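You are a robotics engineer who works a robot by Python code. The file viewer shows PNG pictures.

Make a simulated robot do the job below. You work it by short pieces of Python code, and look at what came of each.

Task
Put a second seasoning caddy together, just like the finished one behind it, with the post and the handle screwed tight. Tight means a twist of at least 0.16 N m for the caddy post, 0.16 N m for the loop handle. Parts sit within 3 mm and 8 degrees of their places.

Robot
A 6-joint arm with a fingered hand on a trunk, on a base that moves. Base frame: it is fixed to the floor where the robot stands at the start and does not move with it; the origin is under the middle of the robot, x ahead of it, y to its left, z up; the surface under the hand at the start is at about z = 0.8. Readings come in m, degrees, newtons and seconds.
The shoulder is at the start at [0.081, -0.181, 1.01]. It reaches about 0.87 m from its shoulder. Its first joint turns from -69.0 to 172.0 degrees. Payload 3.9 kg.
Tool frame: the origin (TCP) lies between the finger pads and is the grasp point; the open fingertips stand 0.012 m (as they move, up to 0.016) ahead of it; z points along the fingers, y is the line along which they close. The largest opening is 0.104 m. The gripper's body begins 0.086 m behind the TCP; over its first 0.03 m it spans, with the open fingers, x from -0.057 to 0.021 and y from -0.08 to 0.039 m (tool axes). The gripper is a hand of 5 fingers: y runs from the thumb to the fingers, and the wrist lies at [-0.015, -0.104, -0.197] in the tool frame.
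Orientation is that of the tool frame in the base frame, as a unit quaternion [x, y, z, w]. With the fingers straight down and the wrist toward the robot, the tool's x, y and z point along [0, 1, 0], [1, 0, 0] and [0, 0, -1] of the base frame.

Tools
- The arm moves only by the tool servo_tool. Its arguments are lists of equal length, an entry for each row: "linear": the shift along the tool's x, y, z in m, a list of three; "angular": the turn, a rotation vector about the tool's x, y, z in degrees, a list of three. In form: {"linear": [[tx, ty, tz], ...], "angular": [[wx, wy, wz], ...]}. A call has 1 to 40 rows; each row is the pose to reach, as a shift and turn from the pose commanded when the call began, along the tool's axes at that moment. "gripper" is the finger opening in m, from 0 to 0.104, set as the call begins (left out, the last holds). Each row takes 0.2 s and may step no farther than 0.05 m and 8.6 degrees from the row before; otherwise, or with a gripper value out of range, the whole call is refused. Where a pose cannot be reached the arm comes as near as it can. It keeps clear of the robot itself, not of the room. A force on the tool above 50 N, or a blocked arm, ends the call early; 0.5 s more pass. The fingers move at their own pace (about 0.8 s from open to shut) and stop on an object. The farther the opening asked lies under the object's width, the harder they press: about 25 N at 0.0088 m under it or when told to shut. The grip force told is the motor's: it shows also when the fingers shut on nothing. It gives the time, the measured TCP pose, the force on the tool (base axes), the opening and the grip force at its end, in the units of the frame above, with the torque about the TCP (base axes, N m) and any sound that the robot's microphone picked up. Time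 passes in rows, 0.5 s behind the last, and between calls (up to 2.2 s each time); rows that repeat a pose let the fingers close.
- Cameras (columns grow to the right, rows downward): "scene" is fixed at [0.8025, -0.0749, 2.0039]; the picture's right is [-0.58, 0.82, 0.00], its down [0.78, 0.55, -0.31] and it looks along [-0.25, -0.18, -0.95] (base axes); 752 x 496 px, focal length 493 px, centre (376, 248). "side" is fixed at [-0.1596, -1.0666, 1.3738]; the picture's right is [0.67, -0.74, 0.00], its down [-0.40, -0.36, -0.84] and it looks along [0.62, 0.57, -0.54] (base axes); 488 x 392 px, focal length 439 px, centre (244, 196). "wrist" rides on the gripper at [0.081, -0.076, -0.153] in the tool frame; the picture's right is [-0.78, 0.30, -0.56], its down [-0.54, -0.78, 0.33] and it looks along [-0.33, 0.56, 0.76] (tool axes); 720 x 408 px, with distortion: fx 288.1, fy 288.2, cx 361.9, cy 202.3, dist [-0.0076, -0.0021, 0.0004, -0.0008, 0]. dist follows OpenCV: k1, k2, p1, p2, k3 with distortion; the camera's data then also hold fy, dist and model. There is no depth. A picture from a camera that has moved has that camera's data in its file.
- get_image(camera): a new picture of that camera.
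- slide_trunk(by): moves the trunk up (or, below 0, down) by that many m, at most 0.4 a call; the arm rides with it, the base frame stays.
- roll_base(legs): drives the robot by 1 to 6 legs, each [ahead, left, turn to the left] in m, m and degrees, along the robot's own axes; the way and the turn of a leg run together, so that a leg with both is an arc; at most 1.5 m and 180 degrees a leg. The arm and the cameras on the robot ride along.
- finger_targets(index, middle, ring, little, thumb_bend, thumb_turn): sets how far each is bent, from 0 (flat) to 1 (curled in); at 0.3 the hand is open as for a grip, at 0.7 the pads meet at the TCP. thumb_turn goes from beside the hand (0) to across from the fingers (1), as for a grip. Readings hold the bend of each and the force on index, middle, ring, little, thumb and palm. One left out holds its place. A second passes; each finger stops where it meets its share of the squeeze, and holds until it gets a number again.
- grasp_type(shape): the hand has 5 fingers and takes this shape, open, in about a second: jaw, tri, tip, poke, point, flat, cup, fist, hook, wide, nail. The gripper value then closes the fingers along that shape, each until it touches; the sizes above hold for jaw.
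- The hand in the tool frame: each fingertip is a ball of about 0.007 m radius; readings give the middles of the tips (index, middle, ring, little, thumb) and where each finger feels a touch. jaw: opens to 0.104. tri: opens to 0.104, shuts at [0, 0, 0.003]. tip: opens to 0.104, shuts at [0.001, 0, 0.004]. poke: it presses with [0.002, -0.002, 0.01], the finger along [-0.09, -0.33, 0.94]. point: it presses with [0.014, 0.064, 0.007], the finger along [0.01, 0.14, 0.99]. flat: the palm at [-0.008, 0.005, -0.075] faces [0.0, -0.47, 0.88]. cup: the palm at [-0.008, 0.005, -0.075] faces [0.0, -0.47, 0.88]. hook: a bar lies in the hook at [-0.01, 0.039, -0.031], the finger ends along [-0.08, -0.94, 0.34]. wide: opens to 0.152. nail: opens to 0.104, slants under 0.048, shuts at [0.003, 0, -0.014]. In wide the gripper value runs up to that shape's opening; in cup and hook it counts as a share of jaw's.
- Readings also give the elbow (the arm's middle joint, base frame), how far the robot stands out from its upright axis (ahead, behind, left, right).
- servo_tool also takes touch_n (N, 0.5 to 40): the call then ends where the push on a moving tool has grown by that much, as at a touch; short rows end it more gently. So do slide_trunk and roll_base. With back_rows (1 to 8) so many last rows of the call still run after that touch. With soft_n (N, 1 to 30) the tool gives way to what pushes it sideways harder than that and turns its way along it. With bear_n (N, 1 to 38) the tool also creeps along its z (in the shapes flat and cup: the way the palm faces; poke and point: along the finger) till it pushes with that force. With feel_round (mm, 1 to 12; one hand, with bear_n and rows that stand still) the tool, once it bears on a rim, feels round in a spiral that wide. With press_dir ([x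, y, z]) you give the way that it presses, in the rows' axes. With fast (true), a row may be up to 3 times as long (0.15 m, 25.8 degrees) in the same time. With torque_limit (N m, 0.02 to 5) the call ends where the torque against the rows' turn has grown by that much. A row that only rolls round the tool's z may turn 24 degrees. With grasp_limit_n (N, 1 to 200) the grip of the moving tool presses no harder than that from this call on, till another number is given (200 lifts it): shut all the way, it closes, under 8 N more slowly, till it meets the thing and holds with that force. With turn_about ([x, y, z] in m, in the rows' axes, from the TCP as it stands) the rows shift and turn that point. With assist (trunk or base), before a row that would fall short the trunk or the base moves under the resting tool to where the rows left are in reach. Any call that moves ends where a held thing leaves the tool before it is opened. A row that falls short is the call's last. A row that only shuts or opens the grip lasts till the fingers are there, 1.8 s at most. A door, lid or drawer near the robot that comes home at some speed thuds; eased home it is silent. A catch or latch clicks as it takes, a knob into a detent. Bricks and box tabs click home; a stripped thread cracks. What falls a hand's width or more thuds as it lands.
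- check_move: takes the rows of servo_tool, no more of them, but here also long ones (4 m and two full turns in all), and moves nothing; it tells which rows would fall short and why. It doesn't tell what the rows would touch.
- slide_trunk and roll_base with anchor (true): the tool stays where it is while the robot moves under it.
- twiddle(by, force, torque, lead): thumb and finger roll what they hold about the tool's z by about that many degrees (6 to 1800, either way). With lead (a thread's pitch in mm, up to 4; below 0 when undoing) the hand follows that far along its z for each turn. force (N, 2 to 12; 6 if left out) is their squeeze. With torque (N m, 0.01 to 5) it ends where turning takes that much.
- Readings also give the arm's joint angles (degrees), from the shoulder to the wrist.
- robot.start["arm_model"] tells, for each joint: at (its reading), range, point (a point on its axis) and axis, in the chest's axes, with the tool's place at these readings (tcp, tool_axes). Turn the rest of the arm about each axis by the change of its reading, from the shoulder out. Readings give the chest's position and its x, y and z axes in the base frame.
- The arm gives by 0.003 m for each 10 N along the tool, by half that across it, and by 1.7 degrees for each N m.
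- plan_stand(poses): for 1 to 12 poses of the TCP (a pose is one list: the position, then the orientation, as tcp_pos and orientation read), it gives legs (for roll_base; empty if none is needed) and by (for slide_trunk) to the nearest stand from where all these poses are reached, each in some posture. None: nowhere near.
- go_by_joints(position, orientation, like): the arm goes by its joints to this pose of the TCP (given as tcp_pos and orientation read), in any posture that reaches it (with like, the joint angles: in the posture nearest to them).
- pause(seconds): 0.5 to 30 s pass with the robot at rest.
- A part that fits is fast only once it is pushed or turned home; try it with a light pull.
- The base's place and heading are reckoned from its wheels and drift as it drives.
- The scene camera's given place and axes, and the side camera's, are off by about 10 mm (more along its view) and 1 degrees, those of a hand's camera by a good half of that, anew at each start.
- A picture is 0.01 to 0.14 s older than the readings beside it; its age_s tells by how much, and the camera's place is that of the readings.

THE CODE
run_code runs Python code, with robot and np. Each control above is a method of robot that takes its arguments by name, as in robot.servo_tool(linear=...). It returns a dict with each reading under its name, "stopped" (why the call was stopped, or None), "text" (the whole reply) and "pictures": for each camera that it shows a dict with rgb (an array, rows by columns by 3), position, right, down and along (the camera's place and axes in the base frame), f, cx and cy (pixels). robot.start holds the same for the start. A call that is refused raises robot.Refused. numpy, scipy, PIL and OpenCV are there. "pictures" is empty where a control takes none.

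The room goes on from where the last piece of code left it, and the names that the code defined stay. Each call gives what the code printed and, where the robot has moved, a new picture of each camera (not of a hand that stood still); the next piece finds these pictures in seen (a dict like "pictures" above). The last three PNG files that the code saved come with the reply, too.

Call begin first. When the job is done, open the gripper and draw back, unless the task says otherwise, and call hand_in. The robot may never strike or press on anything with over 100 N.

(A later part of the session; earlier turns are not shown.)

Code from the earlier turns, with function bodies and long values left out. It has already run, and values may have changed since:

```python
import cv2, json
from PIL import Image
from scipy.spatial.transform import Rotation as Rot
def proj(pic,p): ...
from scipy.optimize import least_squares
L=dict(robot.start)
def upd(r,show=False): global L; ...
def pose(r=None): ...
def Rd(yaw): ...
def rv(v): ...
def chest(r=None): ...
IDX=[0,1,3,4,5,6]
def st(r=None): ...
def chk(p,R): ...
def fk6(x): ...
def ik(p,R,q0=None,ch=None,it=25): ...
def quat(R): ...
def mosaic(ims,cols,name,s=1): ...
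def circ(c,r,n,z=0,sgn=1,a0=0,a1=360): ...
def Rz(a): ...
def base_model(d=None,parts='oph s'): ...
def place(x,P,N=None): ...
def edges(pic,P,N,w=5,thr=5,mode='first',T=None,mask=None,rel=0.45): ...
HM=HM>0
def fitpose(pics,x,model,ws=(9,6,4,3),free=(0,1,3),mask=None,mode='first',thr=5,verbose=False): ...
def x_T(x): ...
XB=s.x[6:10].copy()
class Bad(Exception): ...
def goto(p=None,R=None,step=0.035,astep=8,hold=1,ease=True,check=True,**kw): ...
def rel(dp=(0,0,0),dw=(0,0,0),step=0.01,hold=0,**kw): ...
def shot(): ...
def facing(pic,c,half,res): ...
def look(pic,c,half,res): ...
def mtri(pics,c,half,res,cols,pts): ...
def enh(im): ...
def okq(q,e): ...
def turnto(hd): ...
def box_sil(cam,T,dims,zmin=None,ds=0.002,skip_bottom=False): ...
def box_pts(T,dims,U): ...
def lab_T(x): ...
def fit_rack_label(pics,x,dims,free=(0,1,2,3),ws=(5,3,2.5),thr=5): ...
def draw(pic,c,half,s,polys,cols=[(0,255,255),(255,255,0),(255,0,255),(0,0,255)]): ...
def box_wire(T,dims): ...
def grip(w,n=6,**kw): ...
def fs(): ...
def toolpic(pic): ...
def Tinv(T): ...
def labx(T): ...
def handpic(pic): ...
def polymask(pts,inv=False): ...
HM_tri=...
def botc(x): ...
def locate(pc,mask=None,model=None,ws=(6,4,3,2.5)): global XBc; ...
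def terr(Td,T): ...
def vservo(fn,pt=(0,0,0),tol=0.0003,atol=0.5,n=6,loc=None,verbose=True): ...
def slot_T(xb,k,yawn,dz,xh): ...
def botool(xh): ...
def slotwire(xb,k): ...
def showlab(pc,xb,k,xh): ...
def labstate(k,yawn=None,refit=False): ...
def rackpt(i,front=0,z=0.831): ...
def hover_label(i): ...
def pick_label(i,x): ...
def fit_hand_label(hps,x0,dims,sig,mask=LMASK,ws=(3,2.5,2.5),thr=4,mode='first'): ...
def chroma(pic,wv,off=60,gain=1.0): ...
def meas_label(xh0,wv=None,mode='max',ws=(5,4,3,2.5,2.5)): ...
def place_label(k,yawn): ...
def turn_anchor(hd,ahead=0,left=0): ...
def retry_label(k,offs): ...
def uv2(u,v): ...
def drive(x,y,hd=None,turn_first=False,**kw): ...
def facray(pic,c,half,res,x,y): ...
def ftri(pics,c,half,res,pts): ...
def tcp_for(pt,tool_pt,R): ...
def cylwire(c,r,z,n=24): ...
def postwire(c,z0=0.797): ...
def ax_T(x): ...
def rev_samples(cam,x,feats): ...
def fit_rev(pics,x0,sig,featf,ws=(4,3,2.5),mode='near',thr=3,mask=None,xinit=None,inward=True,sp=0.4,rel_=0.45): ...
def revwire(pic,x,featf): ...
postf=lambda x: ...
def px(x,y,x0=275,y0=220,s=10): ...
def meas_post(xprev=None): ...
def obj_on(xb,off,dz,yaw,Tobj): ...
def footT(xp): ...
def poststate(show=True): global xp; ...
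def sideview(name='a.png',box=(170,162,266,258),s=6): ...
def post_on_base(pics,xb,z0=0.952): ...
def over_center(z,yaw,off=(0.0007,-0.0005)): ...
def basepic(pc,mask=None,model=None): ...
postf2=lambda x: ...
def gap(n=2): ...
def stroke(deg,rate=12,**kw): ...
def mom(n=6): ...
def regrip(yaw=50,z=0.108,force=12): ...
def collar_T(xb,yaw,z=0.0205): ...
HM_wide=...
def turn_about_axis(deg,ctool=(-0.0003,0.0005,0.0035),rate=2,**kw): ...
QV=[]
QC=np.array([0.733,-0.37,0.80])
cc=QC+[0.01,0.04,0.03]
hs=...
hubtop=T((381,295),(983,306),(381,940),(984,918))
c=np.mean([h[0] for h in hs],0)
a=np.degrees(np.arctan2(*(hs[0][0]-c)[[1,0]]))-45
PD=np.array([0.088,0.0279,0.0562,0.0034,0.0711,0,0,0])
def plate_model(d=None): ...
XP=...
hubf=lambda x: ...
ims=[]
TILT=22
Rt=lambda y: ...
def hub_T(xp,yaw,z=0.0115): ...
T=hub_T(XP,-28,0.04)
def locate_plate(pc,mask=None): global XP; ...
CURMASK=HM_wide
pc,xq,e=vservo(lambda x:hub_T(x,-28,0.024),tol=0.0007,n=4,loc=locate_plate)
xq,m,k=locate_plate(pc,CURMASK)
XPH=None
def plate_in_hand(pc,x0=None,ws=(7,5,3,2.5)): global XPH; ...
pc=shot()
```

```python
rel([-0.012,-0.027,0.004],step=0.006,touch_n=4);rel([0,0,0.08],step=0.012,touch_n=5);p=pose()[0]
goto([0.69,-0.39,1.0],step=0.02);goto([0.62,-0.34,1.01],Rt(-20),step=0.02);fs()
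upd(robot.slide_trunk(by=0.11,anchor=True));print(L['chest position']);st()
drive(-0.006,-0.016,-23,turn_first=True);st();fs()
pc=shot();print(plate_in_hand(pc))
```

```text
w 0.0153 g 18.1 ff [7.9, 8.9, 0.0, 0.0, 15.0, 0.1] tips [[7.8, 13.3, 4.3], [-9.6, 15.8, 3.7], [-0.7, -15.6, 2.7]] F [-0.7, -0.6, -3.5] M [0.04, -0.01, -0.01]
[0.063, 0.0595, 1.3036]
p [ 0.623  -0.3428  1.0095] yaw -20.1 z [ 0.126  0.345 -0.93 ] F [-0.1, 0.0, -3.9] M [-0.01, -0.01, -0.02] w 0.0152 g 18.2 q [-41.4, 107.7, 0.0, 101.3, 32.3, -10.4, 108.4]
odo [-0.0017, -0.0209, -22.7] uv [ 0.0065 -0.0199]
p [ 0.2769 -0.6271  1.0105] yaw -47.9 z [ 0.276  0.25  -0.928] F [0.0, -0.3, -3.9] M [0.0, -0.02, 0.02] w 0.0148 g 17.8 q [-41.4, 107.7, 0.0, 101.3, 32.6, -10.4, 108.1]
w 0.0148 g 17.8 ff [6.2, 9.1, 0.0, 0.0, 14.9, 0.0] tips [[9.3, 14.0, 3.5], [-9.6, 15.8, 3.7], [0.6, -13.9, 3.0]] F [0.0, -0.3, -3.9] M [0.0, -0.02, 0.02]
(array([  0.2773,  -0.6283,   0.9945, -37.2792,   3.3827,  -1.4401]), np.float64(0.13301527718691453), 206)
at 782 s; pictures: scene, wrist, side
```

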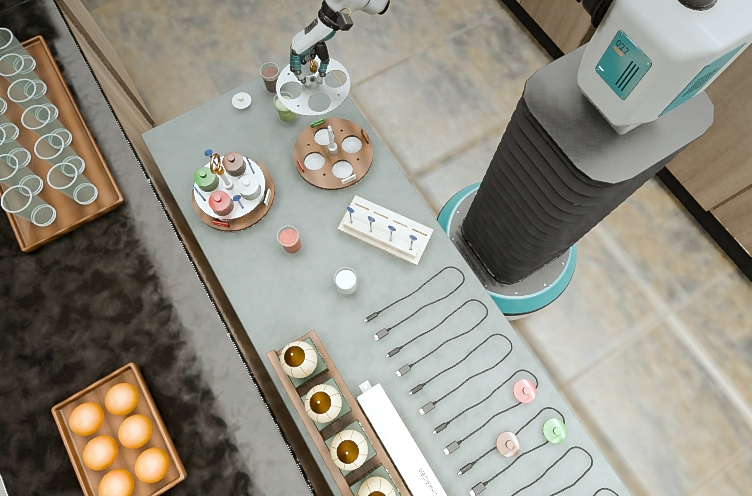

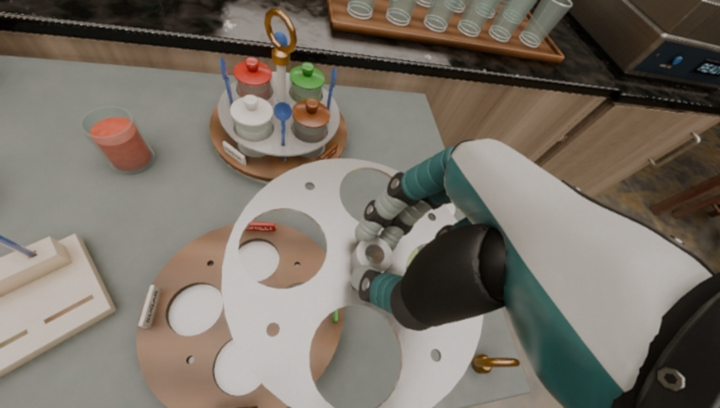

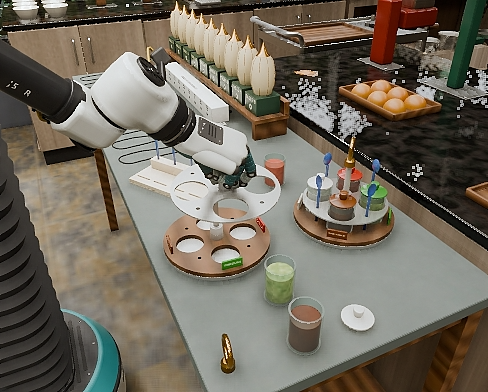

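```python
def simjoint(qa,qb):
    cp,cR=chest();out=[]
    for t in np.linspace(0,1,11):
        q=np.array(qa)*(1-t)+np.array(qb)*t;a,B,_,_=fk6(q[IDX]);out.append((cp+cR@a,cR@B))
    p0,R0=out[0]
    return np.array([np.r_[(p-p0)*1000,np.degrees(Rot.from_matrix(R@R0.T).magnitude())] for p,R in out])
p,R=pose()
for dp in ([0,0,0],[0,0,0.03],[0,0,0.05],[-0.01,-0.02,0.03],[-0.02,-0.02,0.05],[0,0,0.07]):
    qa,ea=ik(p+dp,R,it=60);qb,eb=ik(p+dp,R,[10,55,0,100,50,-65,40],it=60);d=simjoint(qa,qb)
    print(dp,qa.round(0),round(ea,1),qb.round(0),round(eb,1),'maxdev',np.abs(d).max(0).round(0),'min z',d[:,2].min().round(0))
```

```text
[0, 0, 0] [-42. 108.   0. 100.  32.  -9. 109.] 0.1 [  5.  58.   0. 104.  52. -61.  45.] 0.0 maxdev [45. 71. 24. 14.] min z 0.0
[0, 0, 0.03] [-33. 105.   0. 106.  53. -17.  87.] 0.0 [  7.  62.   0. 106.  55. -62.  48.] 0.1 maxdev [30. 40. 11.  7.] min z -0.0
[0, 0, 0.05] [-27. 104.   0. 107.  61. -22.  79.] 0.2 [  8.  64.   0. 107.  57. -63.  49.] 0.1 maxdev [23. 28.  7.  5.] min z 0.0
[-0.01, -0.02, 0.03] [-32. 105.   0. 103.  63. -17.  76.] 0.1 [  6.  65.   0. 103.  59. -59.  45.] 0.1 maxdev [26. 31.  8.  5.] min z 0.0
[-0.02, -0.02, 0.05] [-20.  96.   0. 105.  69. -30.  63.] 0.1 [ -0.  75.   0. 105.  64. -52.  50.] 0.0 maxdev [7. 7. 1. 1.] min z 0.0
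[0, 0, 0.07] [-22. 103.   0. 108.  66. -27.  73.] 0.0 [  9.  67.   0. 108.  59. -64.  50.] 0.0 maxdev [18. 21.  4.  3.] min z -0.0
at 782 s; pictures: none, as the robot has not moved
```

```python
p,R=pose();p=p+[-0.016,-0.018,0.05];goto(p,R,step=0.012);st()
qb,eb=ik(p,R,[10,55,0,100,50,-65,40],it=60);print(qb,eb,np.abs(simjoint(L['joint angles'],qb)).max(0))
r=upd(robot.go_by_joints(position=p.tolist(),orientation=quat(R),like=qb.tolist()));st();fs()
if L['joint angles'][1]<85:
    goto([0.30,-0.58,1.03],R,step=0.012);st()
    pc=shot();print(plate_in_hand(pc))
```

```text
p [ 0.2621 -0.6448  1.059 ] yaw -48.0 z [ 0.275  0.249 -0.929] F [0.2, 0.0, -3.2] M [-0.01, -0.01, 0.02] w 0.0148 g 18.4 q [-21.5, 98.2, 0.0, 106.0, 67.6, -27.8, 66.7]
[  2.9811  71.2374   0.     104.3759  62.4879 -55.9337  48.3135] 0.0025139094882254756 [11.2069 14.5313  2.3924  2.0303]
p [ 0.2604 -0.6453  1.0597] yaw -47.7 z [ 0.274  0.251 -0.929] F [0.3, -0.4, -4.4] M [-0.01, 0.02, 0.0] w 0.0148 g 18.4 q [1.2, 73.4, 0.0, 105.5, 63.0, -54.2, 49.9]
w 0.0148 g 18.4 ff [6.2, 9.2, 0.0, 0.0, 14.7, 0.1] tips [[9.3, 14.0, 3.5], [-9.6, 15.8, 3.7], [-0.9, -14.1, 2.3]] F [0.3, -0.4, -4.4] M [-0.01, 0.02, 0.0]
p [ 0.3018 -0.5798  1.0314] yaw -47.7 z [ 0.275  0.252 -0.928] F [-1.1, 0.4, -3.7] M [-0.01, 0.01, 0.01] w 0.0153 g 17.3 q [9.2, 51.0, 0.0, 111.6, 44.1, -71.0, 49.7]
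(array([  0.3014,  -0.5809,   1.0161, -35.9734,   4.5155,  -2.3778]), np.float64(0.12956549505151313), 213)
at 788 s; pictures: scene, wrist, side
```

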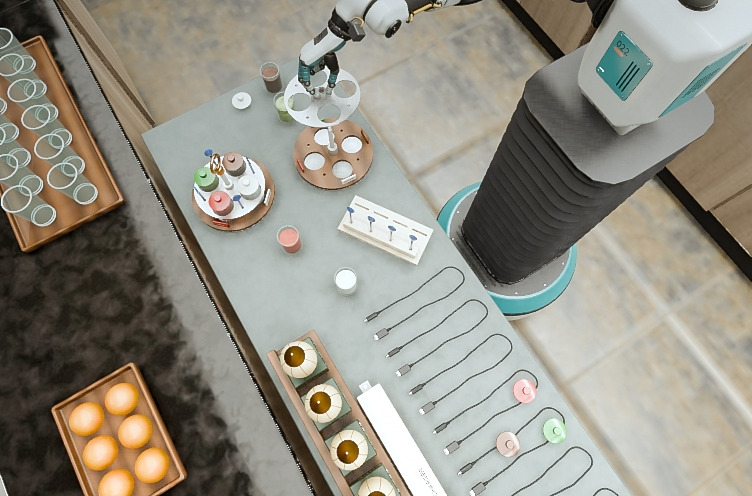

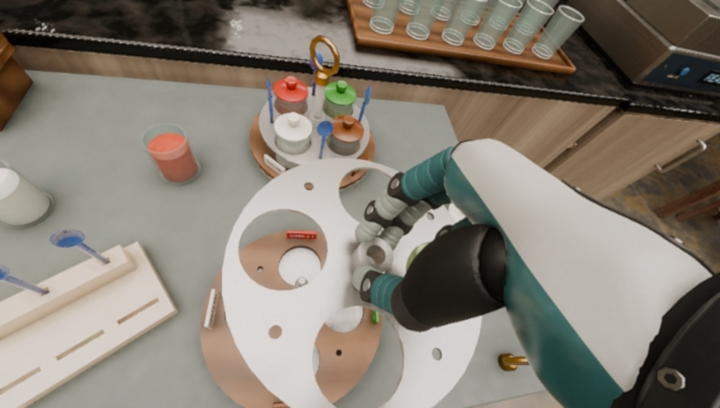

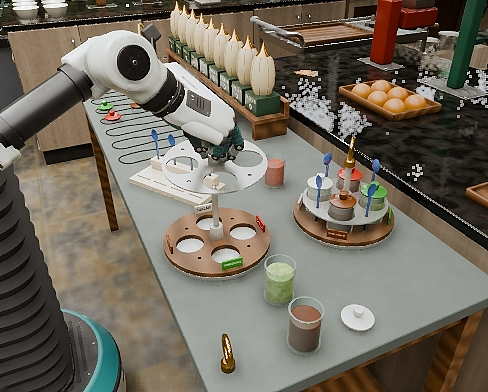

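```python
def plate_mask(pc):
    T=pc['T']@XPH;uv=proj(pc,circ((0,0),0.094,60)[0]@T[:3,:3].T+T[:3,3]);return polymask(uv)|HM_tri
def plate_T(xb,dz):
    TW=x_T(np.r_[xb[0],xb[1],xb[2]+dz,xb[3]]);return TW@Tinv(XPH)
XBc=np.array([0.3263,-0.5468,XB[2],-27.45]);xs=[]
Td=plate_T(XBc,0.155)
for off in ([-0.02,-0.09],[0.02,-0.085],[0.05,-0.06]):
    goto(Td[:3,3]+[off[0],off[1],0],Td[:3,:3],step=0.015)
    pc=shot();xq=plate_in_hand(pc);xb,m,k=locate(pc,plate_mask(pc),ws=(10,7,5,3));xs.append(xb);print(xb,m,k,xq[0])
XBm=np.mean(xs,0)
for i in range(2):
    Td=plate_T(XBm,0.126+0.003+0.012);goto(Td[:3,3],Td[:3,:3],step=0.012)
    pc=shot();xq,m,k=plate_in_hand(pc);print((xq[:3]-XBm[:3])*1000,xq[3]-XBm[3],xq[4:])
Image.fromarray(np.hstack([cv2.resize(pc['rgb'][210:306,325:421],None,fx=6,fy=6,interpolation=cv2.INTER_CUBIC),sideview(None,box=(166,140,262,236))])).save('a.png')
```

```text
[  0.3266  -0.5473   0.8197 -27.5551] 0.15143085399761302 147 [  0.3054  -0.6363   0.9732 -27.9859   0.7773  -0.3354]
[  0.3261  -0.5467   0.82   -27.2928] 0.12372216414022676 109 [  0.3463  -0.6324   0.9757 -27.9681   0.4481  -0.5151]
Traceback (most recent call last):
  File "code87", line 10, in <module>
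    pc=shot();xq=plate_in_hand(pc);xb,m,k=locate(pc,plate_mask(pc),ws=(10,7,5,3));xs.append(xb);print(xb,m,k,xq[0])
                                          ~~~~~~^^^^^^^^^^^^^^^^^^^^^^^^^^^^^^^^^
  File "code36", line 7, in locate
    if m>0.35 or k<60 or abs(x[2]-XB[2])>0.003:raise Bad('base fit %s %.2f %d'%(x,m,k))
                                               ^^^^^^^^^^^^^^^^^^^^^^^^^^^^^^^^^^^^^^^^
Bad: base fit [  0.3261  -0.5472   0.8201 -27.3641] 0.27 58
at 792 s; pictures: scene, wrist, side
```

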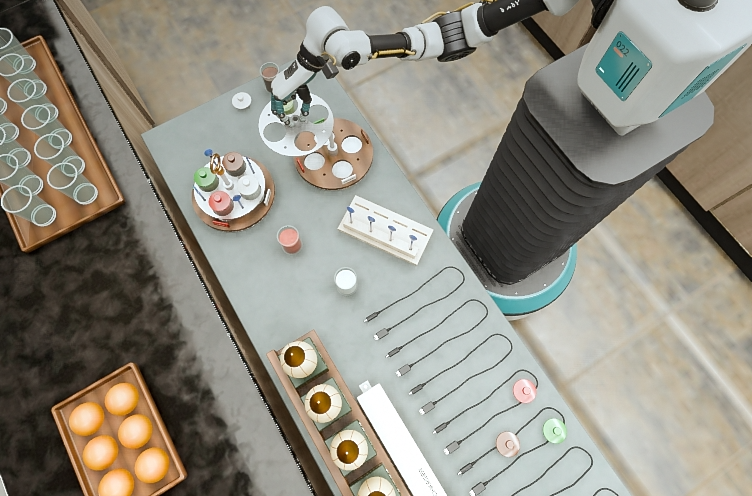

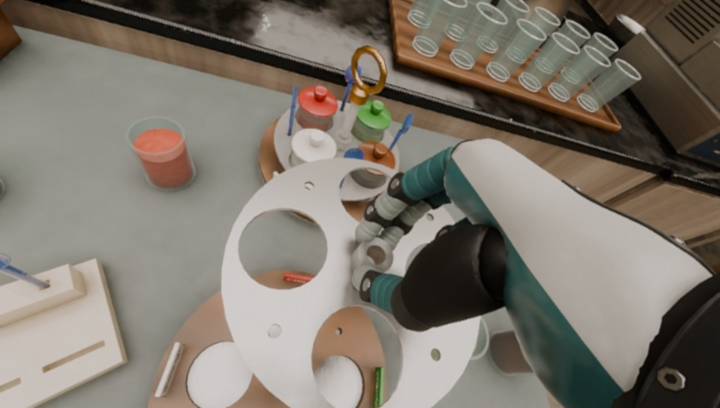

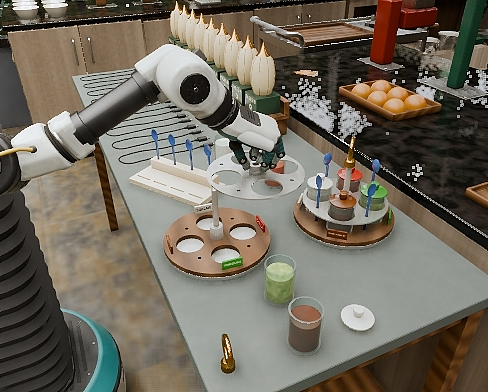

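```python
XBm=np.array([0.3263,-0.5470,0.8198,-27.43]);XBc=np.r_[XBm[:2],XB[2],XBm[3]]
Td=plate_T(XBm,0.152);goto(Td[:3,3],Td[:3,:3],step=0.012)
def platestate():
    pc=shot();xq,m,k=plate_in_hand(pc);print('plate-base mm',((xq[:3]-XBm[:3])*1000).round(2),'yaw %.2f'%(xq[3]-XBm[3]),'tilt',xq[4:].round(2),'F',L['contact_force']);return pc,xq
pc,xq=platestate()
for i in range(3):
    Td=plate_T(XBm,0.135);dp,dw=terr(Td,pc['T']);rel(dp,dw if np.linalg.norm(dw)>0.4 else dw*0,step=0.006,hold=2);pc,xq=platestate()
    if np.linalg.norm(xq[:2]-XBm[:2])<0.0005 and np.abs(xq[4:]).max()<0.6:break
def hubview():
    Image.fromarray(np.hstack([cv2.resize(pc['rgb'][210:306,325:421],None,fx=6,fy=6,interpolation=cv2.INTER_CUBIC),sideview(None,box=(166,140,262,236))])).save('a.png')
hubview()
```

```text
plate-base mm [ -0.58  -0.45 152.59] yaw -1.19 tilt [ 0.95 -0.12] F [-0.6, -0.9, -4.0]
plate-base mm [  0.32  -0.4  134.87] yaw -0.11 tilt [-0.15 -0.08] F [-0.4, 0.0, -4.0]
plate-base mm [ -1.63   0.58 136.15] yaw -0.19 tilt [-0.09 -0.14] F [-0.3, 0.0, -4.1]
plate-base mm [  0.88   0.24 133.77] yaw -0.05 tilt [-0.13 -0.03] F [-0.1, 0.1, -4.1]
at 797 s; pictures: scene, wrist, side, a.png
```

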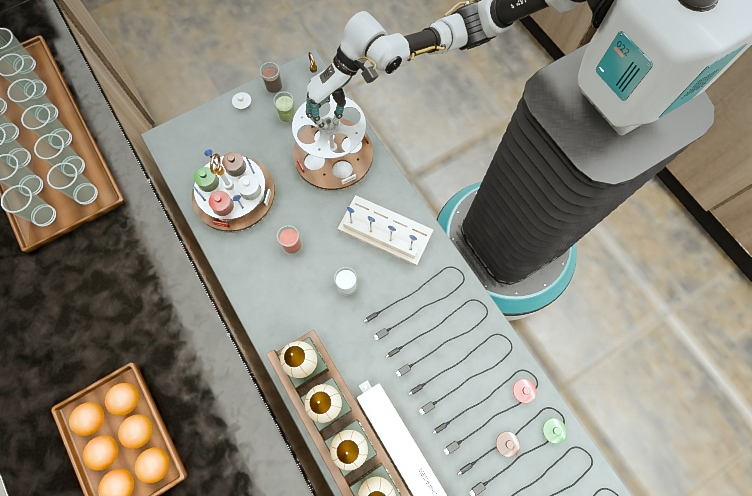

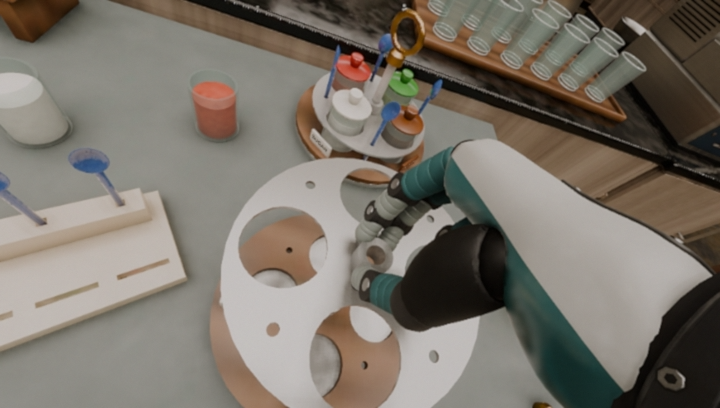

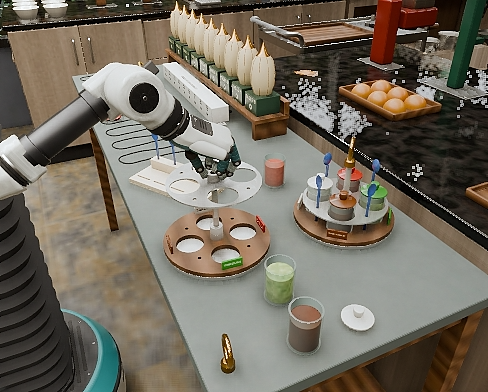

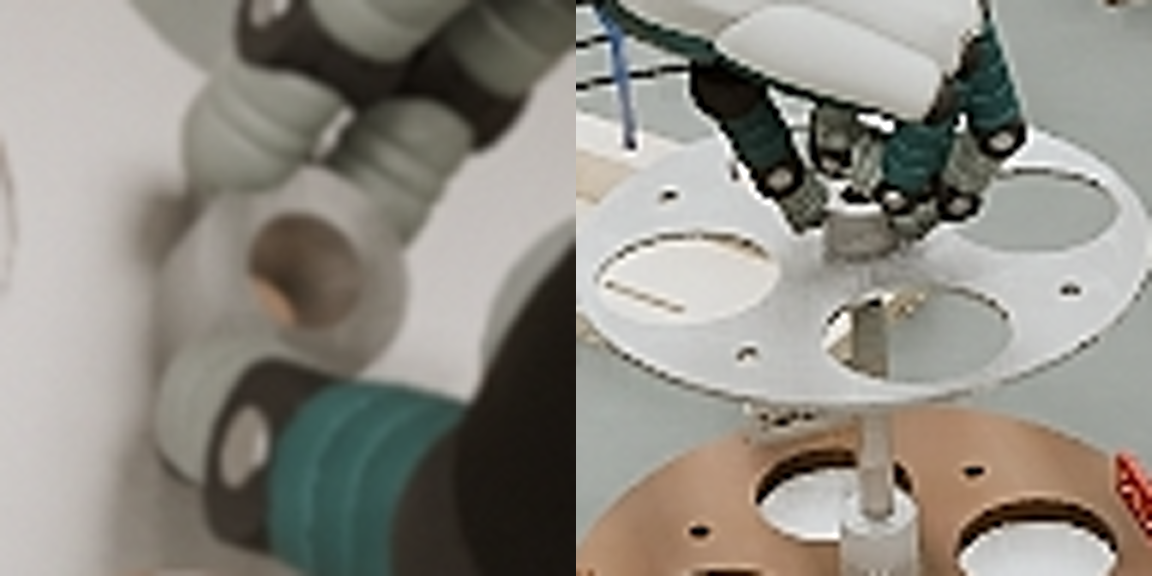

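```python
def plate_mask(pc,T=None):
    T=pc['T']@XPH if T is None else T;W_=lambda P_:proj(pc,P_@T[:3,:3].T+T[:3,3])
    m=polymask(W_(circ((0,0),0.0935,60)[0]))
    for k in range(4):m&=~polymask(W_(circ(Rz(90*k)@[PD[2],0,0],0.0235,30)[0]))
    return m|HM_tri
def platestate():
    pc=shot();xq,m,k=plate_in_hand(pc)
    xb,m,k=fitpose([pc],np.r_[XBm],base_model(),ws=(4,3,2.5),mask=plate_mask(pc),free=(0,1,3))
    xb,m,k=fitpose([pc],xb,base_model(),ws=(2.5,),mask=plate_mask(pc),free=(0,1,2,3))
    print('plate-base mm',((xq[:3]-xb[:3])*1000).round(2),'yaw %.2f'%(xq[3]-xb[3]),'tilt',xq[4:].round(2),'F',L['contact_force'],'base',xb,round(m,2),k);return pc,xq,xb
r=rel([-0.0004,0,-0.012],step=0.002,touch_n=3,hold=1);pc,xq,xb=platestate()
for i in range(4):
    e=xb[:2]-xq[:2]
    if np.linalg.norm(e)<0.0004:break
    rel(np.r_[e*0.8,0],hold=2);pc,xq,xb=platestate()
r=rel([0,0,-0.016],step=0.0015,touch_n=3);pc,xq,xb=platestate();hubview()
```

```text
plate-base mm [  0.37   0.23 122.81] yaw -0.15 tilt [-0.05 -0.13] F [0.4, -0.7, -3.4] base [  0.3267  -0.548    0.8197 -27.4626] 0.1 107
plate-base mm [ -0.36   0.53 122.83] yaw -0.15 tilt [-0.   -0.15] F [-0.5, -0.9, -3.4] base [  0.3259  -0.5479   0.8192 -27.458 ] 0.12 105
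plate-base mm [  0.04  -0.86 122.83] yaw -0.13 tilt [ 0.   -0.23] F [-0.5, 0.0, -3.3] base [  0.3266  -0.5472   0.8191 -27.4372] 0.08 109
plate-base mm [ -0.12   0.1  122.67] yaw 0.94 tilt [0.23 0.02] F [-0.6, -0.6, -3.3] base [  0.3265  -0.5466   0.8194 -27.4965] 0.12 106
plate-base mm [ -0.15   0.45 106.32] yaw 1.91 tilt [-0.46 -1.11] F [0.1, 0.2, -3.4] base [  0.3263  -0.5475   0.8188 -27.4788] 0.09 99
at 804 s; pictures: scene, wrist, side, a.png
```

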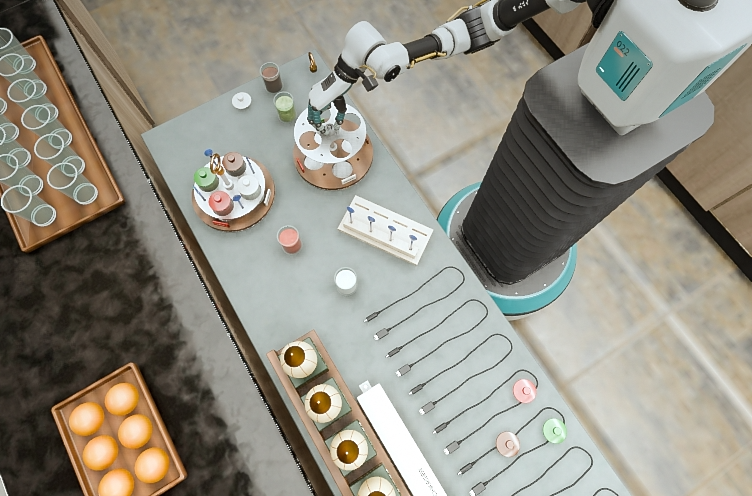

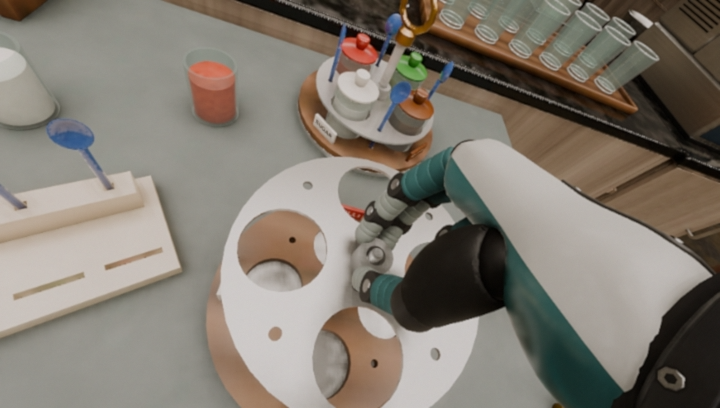

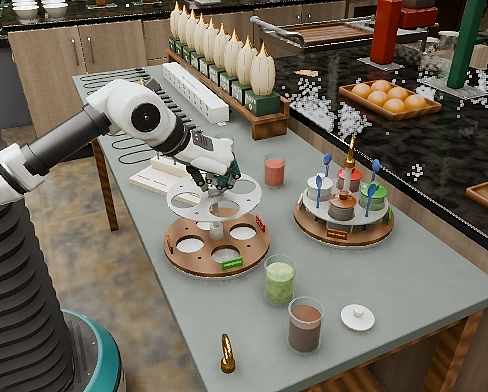

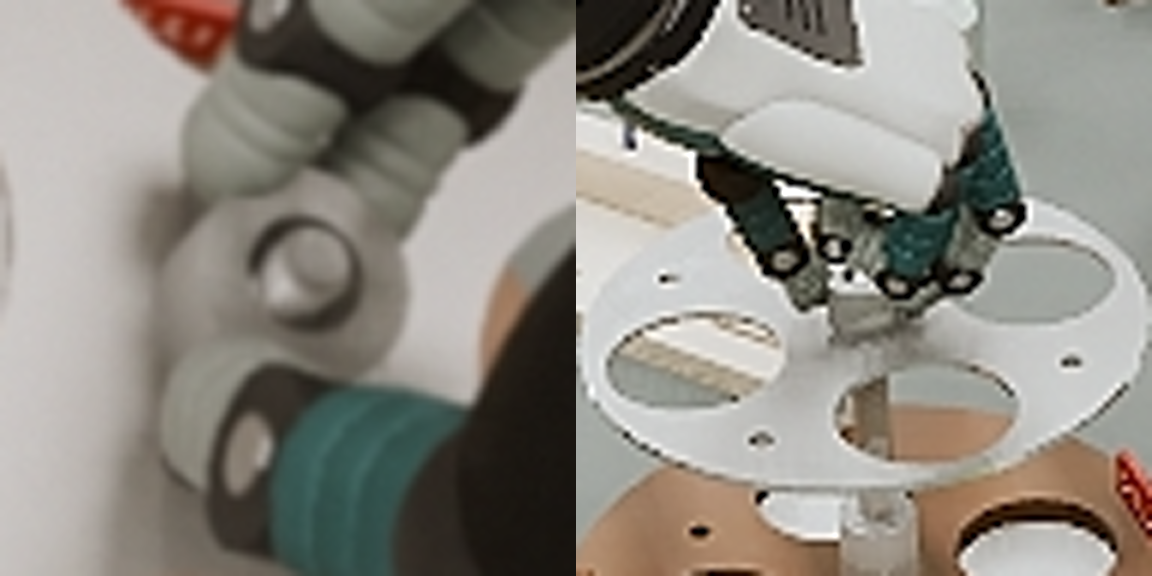

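```python
def rot_about(c,dw,dp=(0,0,0),**kw):
    p,R=pose();M=rv(dw);return rel(np.array(c)+M@(p-np.array(c))-p+np.array(dp),dw,**kw)
for tgt in (0.085,0.060,0.042,0.037):
    r=rot_about(xq[:3],[0,0,-(xq[3]-xb[3])],[0,0,tgt-(xq[2]-xb[2])],step=0.003,touch_n=4,hold=1);pc,xq,xb=platestate()
    if r['stopped']:break
fs();hubview()
```

```text
plate-base mm [-0.08  0.47 84.95] yaw -0.74 tilt [-0.04 -1.14] F [-0.2, 0.0, -3.3] base [  0.3271  -0.5482   0.8192 -27.4115] 0.08 104
plate-base mm [ 0.05  0.33 59.76] yaw -0.54 tilt [ 0.5  -0.84] F [-0.2, -0.4, -3.4] base [  0.3266  -0.5464   0.8195 -27.5839] 0.1 102
plate-base mm [-0.3  0.8 41.7] yaw -0.34 tilt [ 0.79 -1.04] F [0.7, -0.8, -3.8] base [  0.3275  -0.5487   0.82   -27.4021] 0.1 96
plate-base mm [-0.32  0.23 36.99] yaw 0.40 tilt [ 0.8  -0.79] F [0.3, -0.5, -4.2] base [  0.3275  -0.5483   0.8206 -27.4235] 0.15 98
w 0.0154 g 18.3 ff [5.7, 10.5, 0.0, 0.1, 15.2, 0.1] tips [[7.6, 13.0, 3.4], [-8.7, 15.2, 4.0], [0.6, -15.2, 2.7]] F [0.3, -0.5, -4.2] M [0.05, 0.02, 0.0]
at 810 s; pictures: scene, wrist, side, a.png
```

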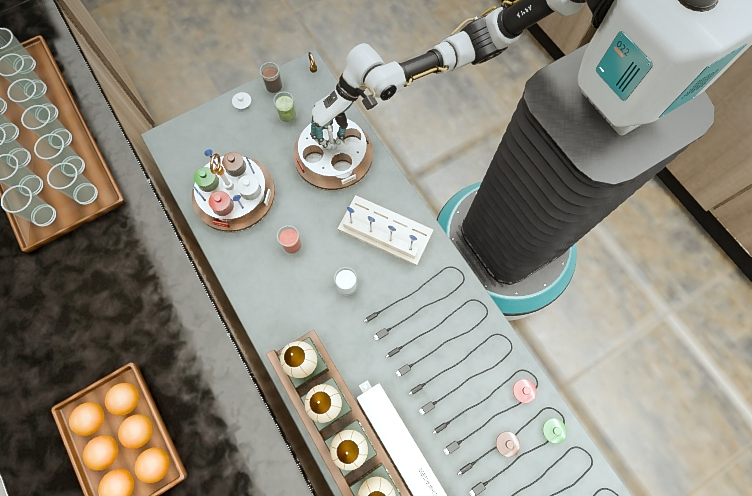

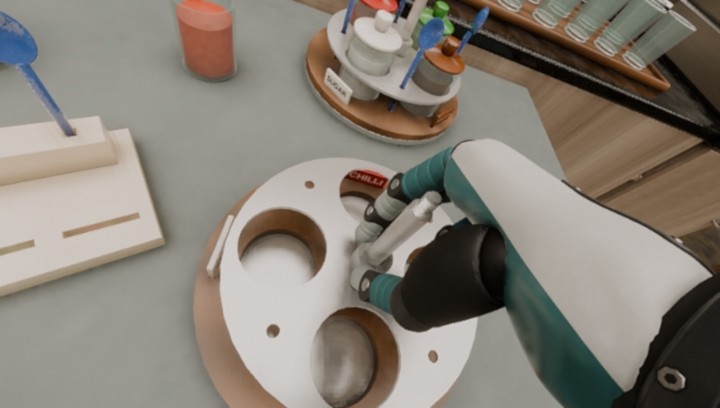

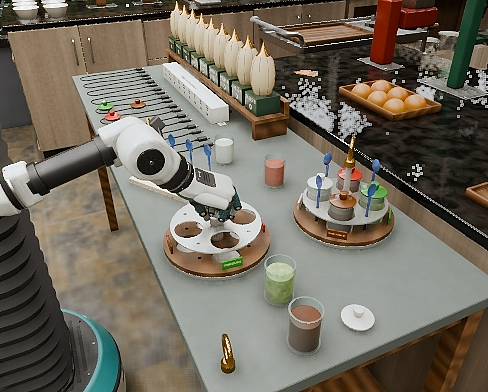

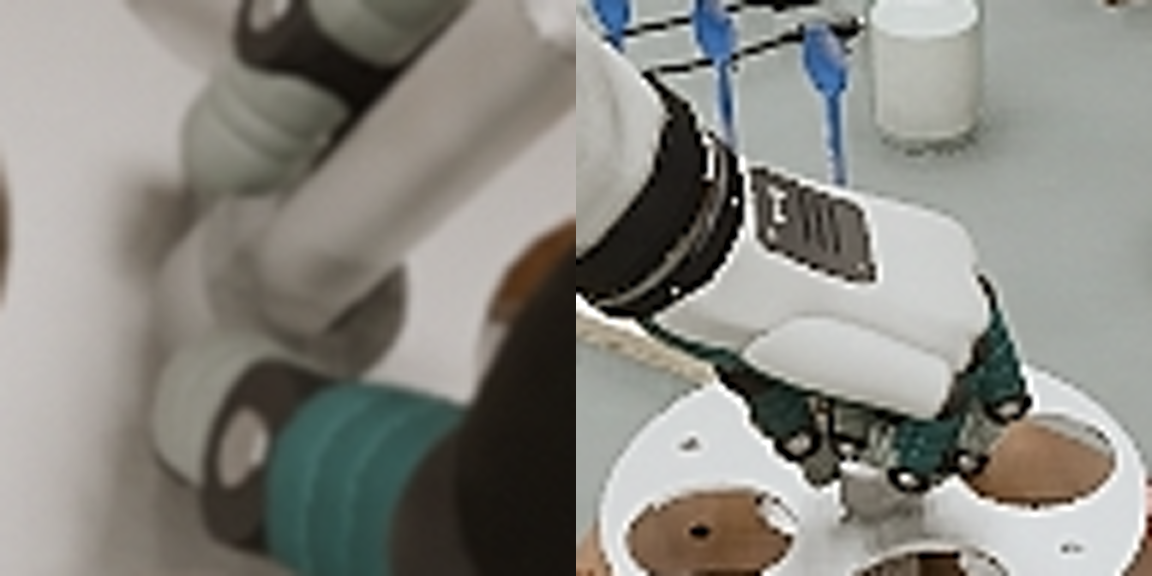

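```python
r=rot_about(xq[:3],[0,0,-(xq[3]-xb[3])*0.7],[0,0,-0.007],step=0.001,touch_n=3.5,hold=1);pc,xq,xb=platestate();print(mom(2))
for i in range(3):
    if abs(xq[3]-xb[3])<0.2:break
    rot_about(xq[:3],[0,0,-(xq[3]-xb[3])],hold=2);pc,xq,xb=platestate()
grip(0.0,n=4,grasp_limit_n=6);pc,xq,xb=platestate()
grip(0.036,n=6);fs();pc,xq,xb=platestate()
```

```text
STOPPED: stopped in row 7: the force on the tool changed by as much as was asked; the commanded pose now lies on the row's line, as far along as the tool got
plate-base mm [-0.71  0.29 33.98] yaw -0.17 tilt [ 0.17 -0.07] F [0.2, 0.5, -2.1] base [  0.3267  -0.5471   0.8198 -27.431 ] 0.14 96
(array([-0.015, -0.005, -0.015]), array([ 0.63 , -0.76 , -1.705]))
plate-base mm [-0.68  0.49 33.85] yaw -0.73 tilt [-0.12 -0.02] F [0.3, -0.3, 0.2] base [  0.3258  -0.5482   0.8197 -27.475 ] 0.11 95
w 0.037 g 0.1 ff [0.1, 0.2, 0.0, 0.1, 0.0, 0.1] tips [[8.4, 24.1, 4.4], [-8.5, 25.1, 3.8], [-0.6, -26.4, 3.3]] F [0.1, 0.3, 0.1] M [0.02, -0.01, 0.0]
plate-base mm [-0.62  0.49 33.91] yaw -0.76 tilt [-0.13  0.09] F [0.1, 0.3, 0.1] base [  0.3259  -0.5483   0.8197 -27.4256] 0.11 95
at 816 s; pictures: scene, wrist, side
```

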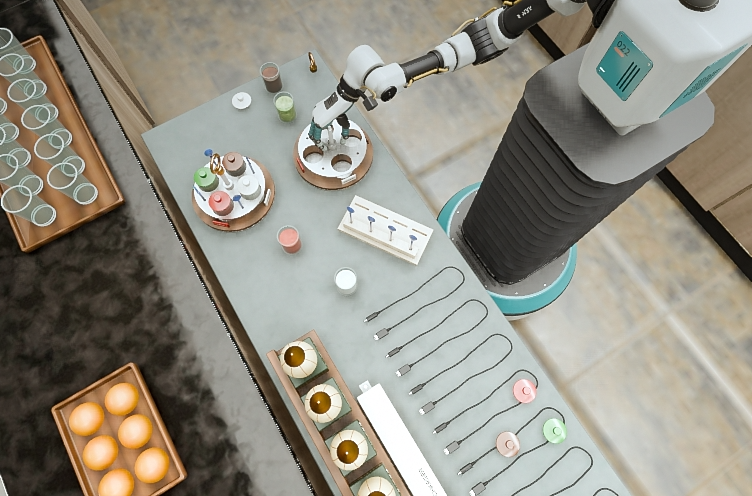

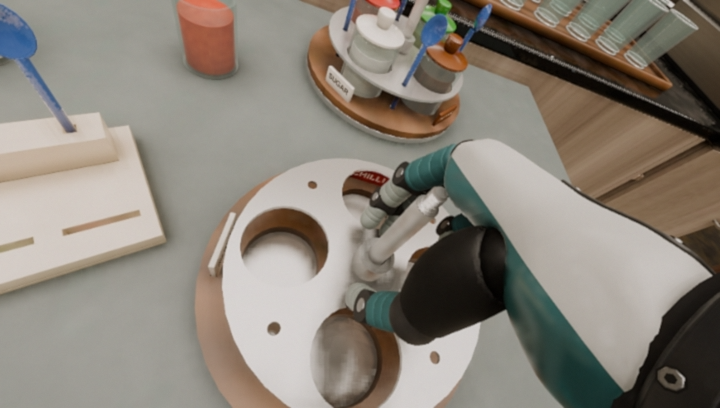

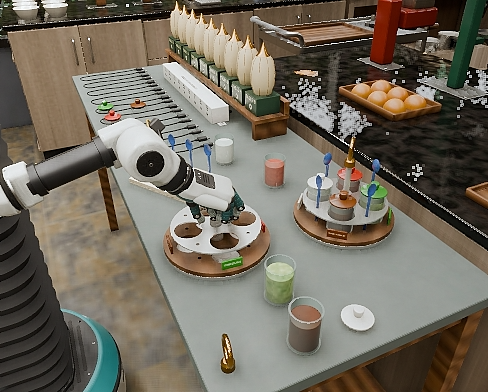

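```python
for j in range(3):
    grip(0.0,n=9,grasp_limit_n=6);pc,xq,xb=platestate()
    for i in range(3):
        if abs(xq[3]-xb[3])<0.18:break
        rot_about(xq[:3],[0,0,-(xq[3]-xb[3])],hold=2);pc,xq,xb=platestate()
    grip(0.036,n=6);pc,xq,xb=platestate()
    if abs(xq[3]-xb[3])<0.3:break
```

```text
plate-base mm [-0.63  0.43 33.79] yaw -0.68 tilt [-0.    0.01] F [0.9, 0.6, -0.7] base [  0.3262  -0.5474   0.8196 -27.4606] 0.13 95
plate-base mm [-0.63  0.44 33.74] yaw -0.63 tilt [-0.08 -0.02] F [0.9, 0.4, -0.5] base [  0.3265  -0.5483   0.8196 -27.4699] 0.14 95
plate-base mm [-0.79  0.26 33.75] yaw -0.05 tilt [-0.11 -0.1 ] F [0.6, 1.6, 0.4] base [  0.3263  -0.5482   0.8195 -27.6228] 0.13 99
plate-base mm [-0.77  0.26 33.78] yaw -0.05 tilt [-0.11 -0.03] F [-0.4, -0.4, -0.3] base [  0.3263  -0.5483   0.8194 -27.5988] 0.14 96
at 823 s; pictures: scene, wrist, side
```

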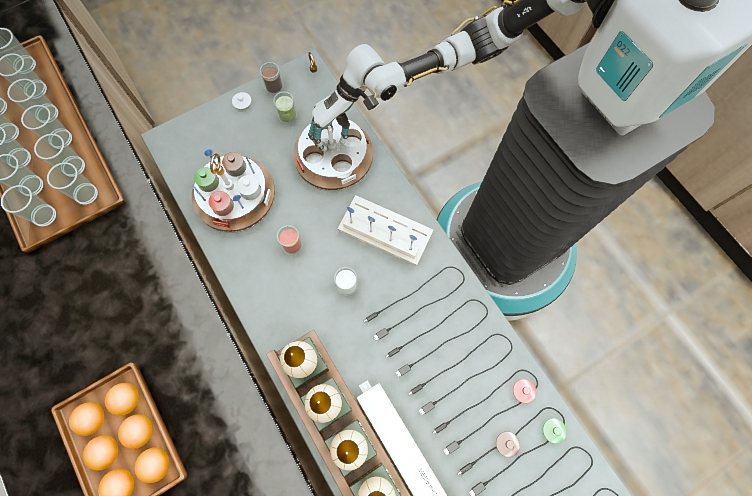

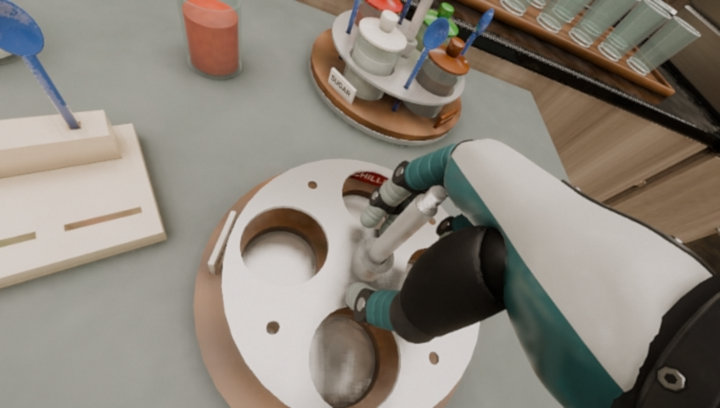

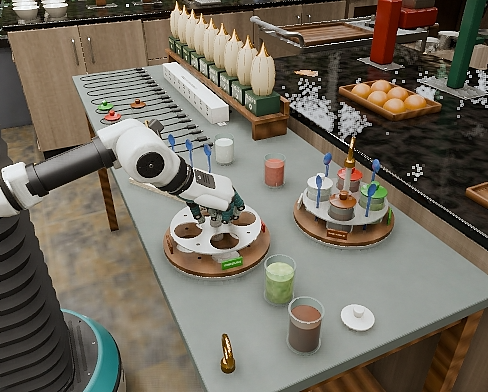

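```python
PLATE_REL=Tinv(x_T(xb))@x_T(xq);print(PLATE_REL)
rel([0,0,0.13],step=0.012,touch_n=4)
goto([0.32,-0.60,1.01],Rd(-30));grip(0.075,n=4,grasp_limit_n=200)
JV=[]
for y,t,p in [(-40,(0,0),[0.28,-0.73,0.98]),(-60,(-10,0),[0.24,-0.74,0.96]),(-15,(-15,0),[0.27,-0.78,0.95]),(-40,(0,20),[0.30,-0.76,0.96]),(-40,(-10,-15),[0.26,-0.76,0.94])]:
    try:
        goto(p,Rd(y)@rv([t[0],t[1],0]));JV.append(shot());print(L['joint angles'])
    except Bad as e:print(y,e)
JC=np.array([0.302,-0.728,0.84])
mosaic([look(v,JC,0.06,0.00022) for v in JV],3,'a.png')
```

```text
[[ 1.      0.0009 -0.0014 -0.0008]
 [-0.0009  1.      0.0014 -0.0001]
 [ 0.0014 -0.0014  1.      0.0338]
 [ 0.      0.      0.      1.    ]]
[29.7, 41.5, 0.0, 76.1, 32.7, -71.8, 6.8]
[13.5, 43.5, 0.0, 85.9, 14.8, -61.2, 39.0]
[34.3, 48.4, 0.0, 53.6, 71.5, -55.3, -43.2]
[45.8, 42.1, 0.0, 45.7, 53.7, -64.9, -8.5]
[19.7, 38.7, 0.0, 77.1, 14.6, -54.5, 9.5]
at 841 s; pictures: scene, wrist, side, a.png
```

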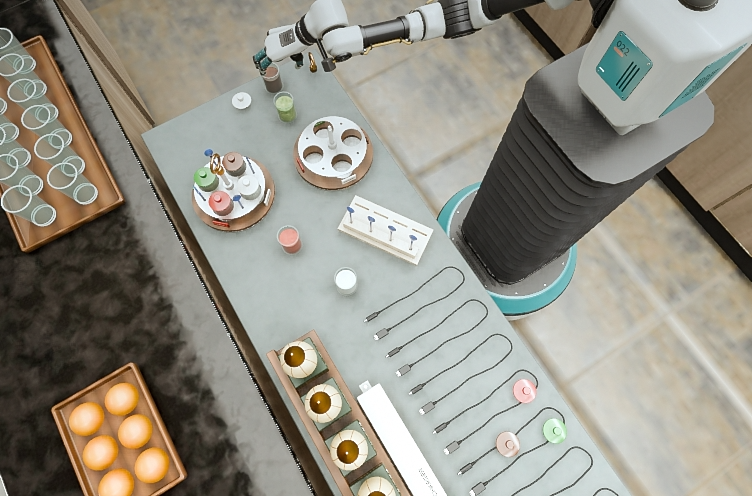

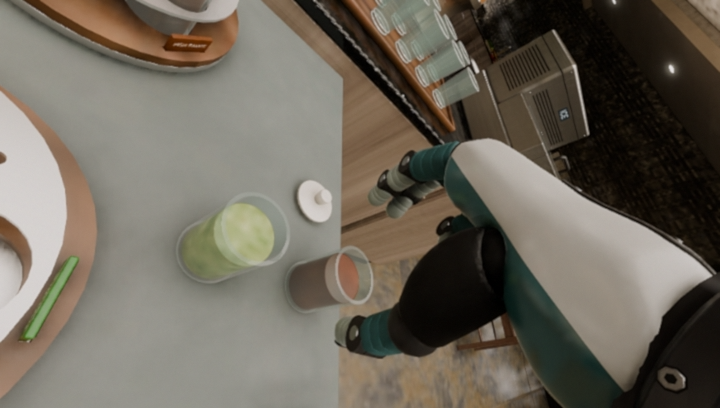

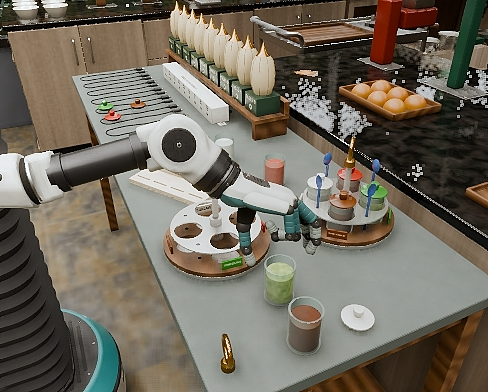

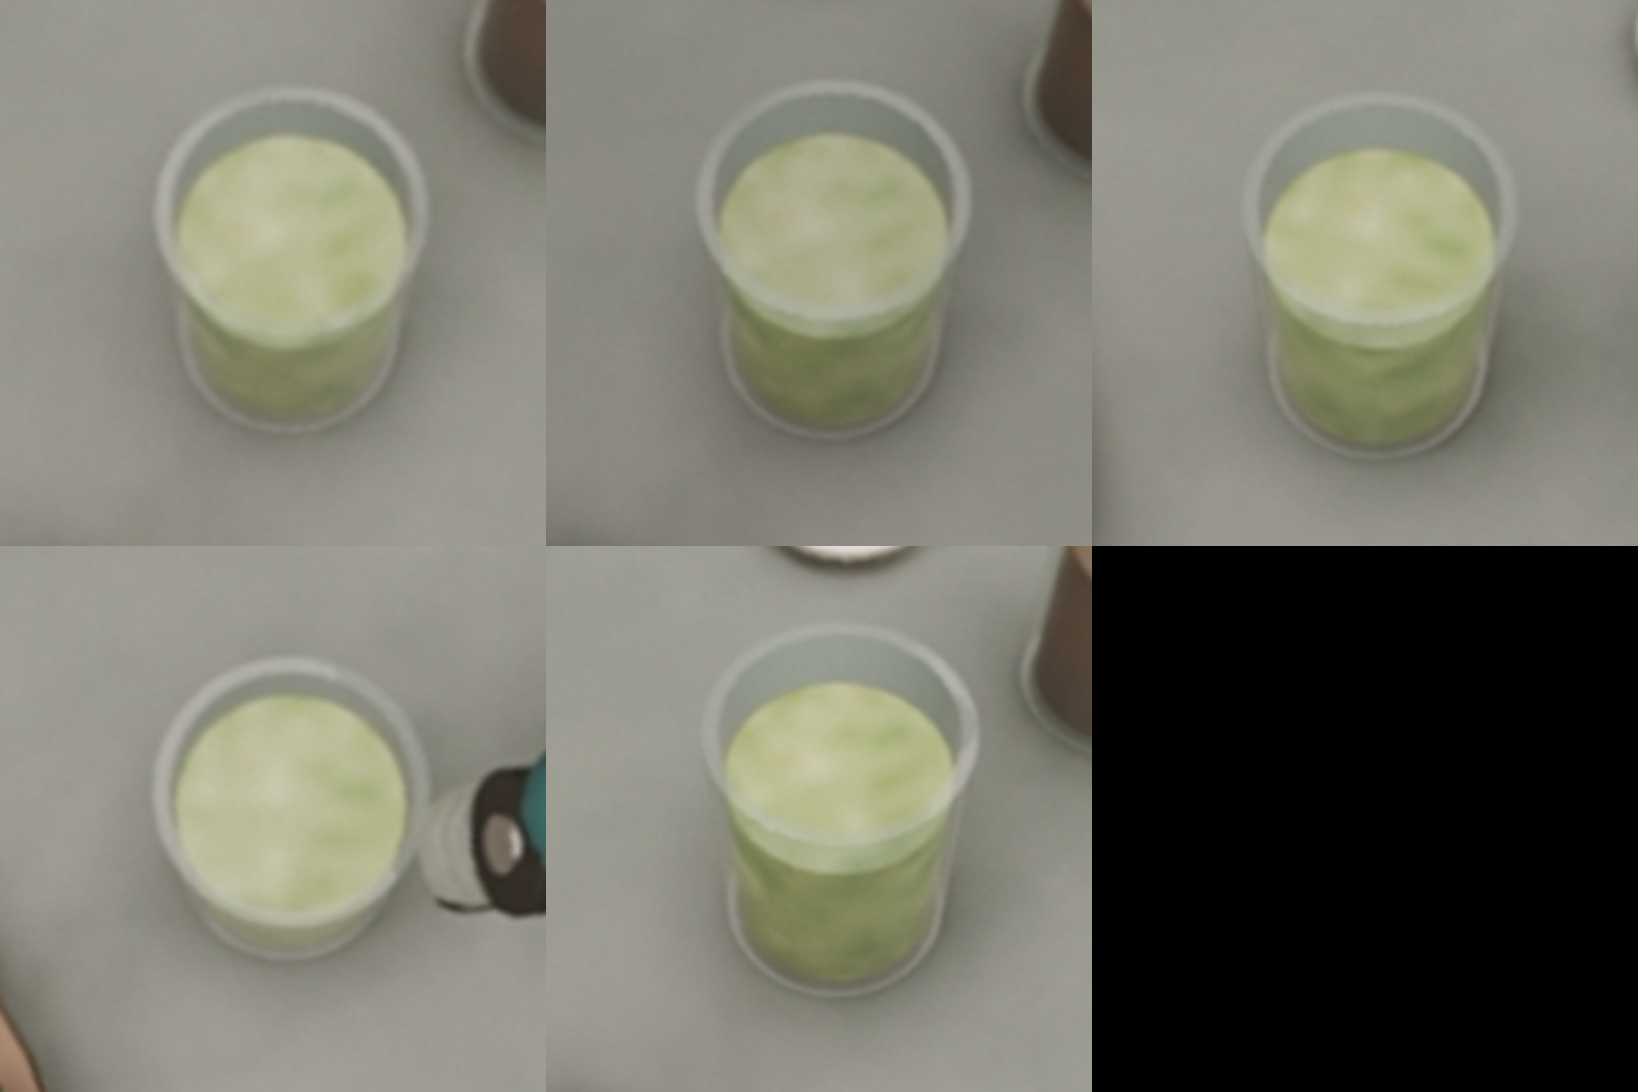

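```python
# origin: rim centre. x5 outer r, x6 inner r, x7 fill r, x8 fill-top depth, x9 fill-bottom depth, x10 height
jarf=lambda x:[('arc',x[5],0,80,280,22),('arc',x[6],0,110,250,16),('arc',x[7],-x[8],125,235,16),('arc',x[7],-x[8],-40,40,8),('line',x[7],-x[9]+.003,-x[8]-.015,6),('arc',x[7],-x[9],-70,70,16),('arc',x[5],-x[10],-70,70,16)]
T=lambda *a:mtri(JV,JC,0.06,0.00022,3,a)
rc=T((292,210),(834,200),(1381,207),(292,790),(840,733));print(rc)
x0=[*rc[0],0,0,.0265,.0235,.023,.016,.069,.073]
xj,m,k=fit_rev(JV,x0,[.003,.003,.003,.01,.01,.002,.002,.002,.004,.004,.004],jarf,ws=(3,2.5,2,2),thr=2,mask=HM,rel_=0.3);print(xj,m,k)
JD=xj[5:].copy()
mosaic([draw(v,JC,(65,55),4,[revwire(v,xj,jarf)]) for v in JV[:3]],3,'a.png')
```

```text
(array([ 0.2991, -0.7306,  0.8699]), array([0.4, 0.6, 0.4, 0.4, 0.6]))
[ 0.2989 -0.7305  0.8721 -0.0029  0.0013  0.027   0.024   0.024   0.0164  0.068   0.0747] 0.38 518
at 841 s; pictures: a.png
```

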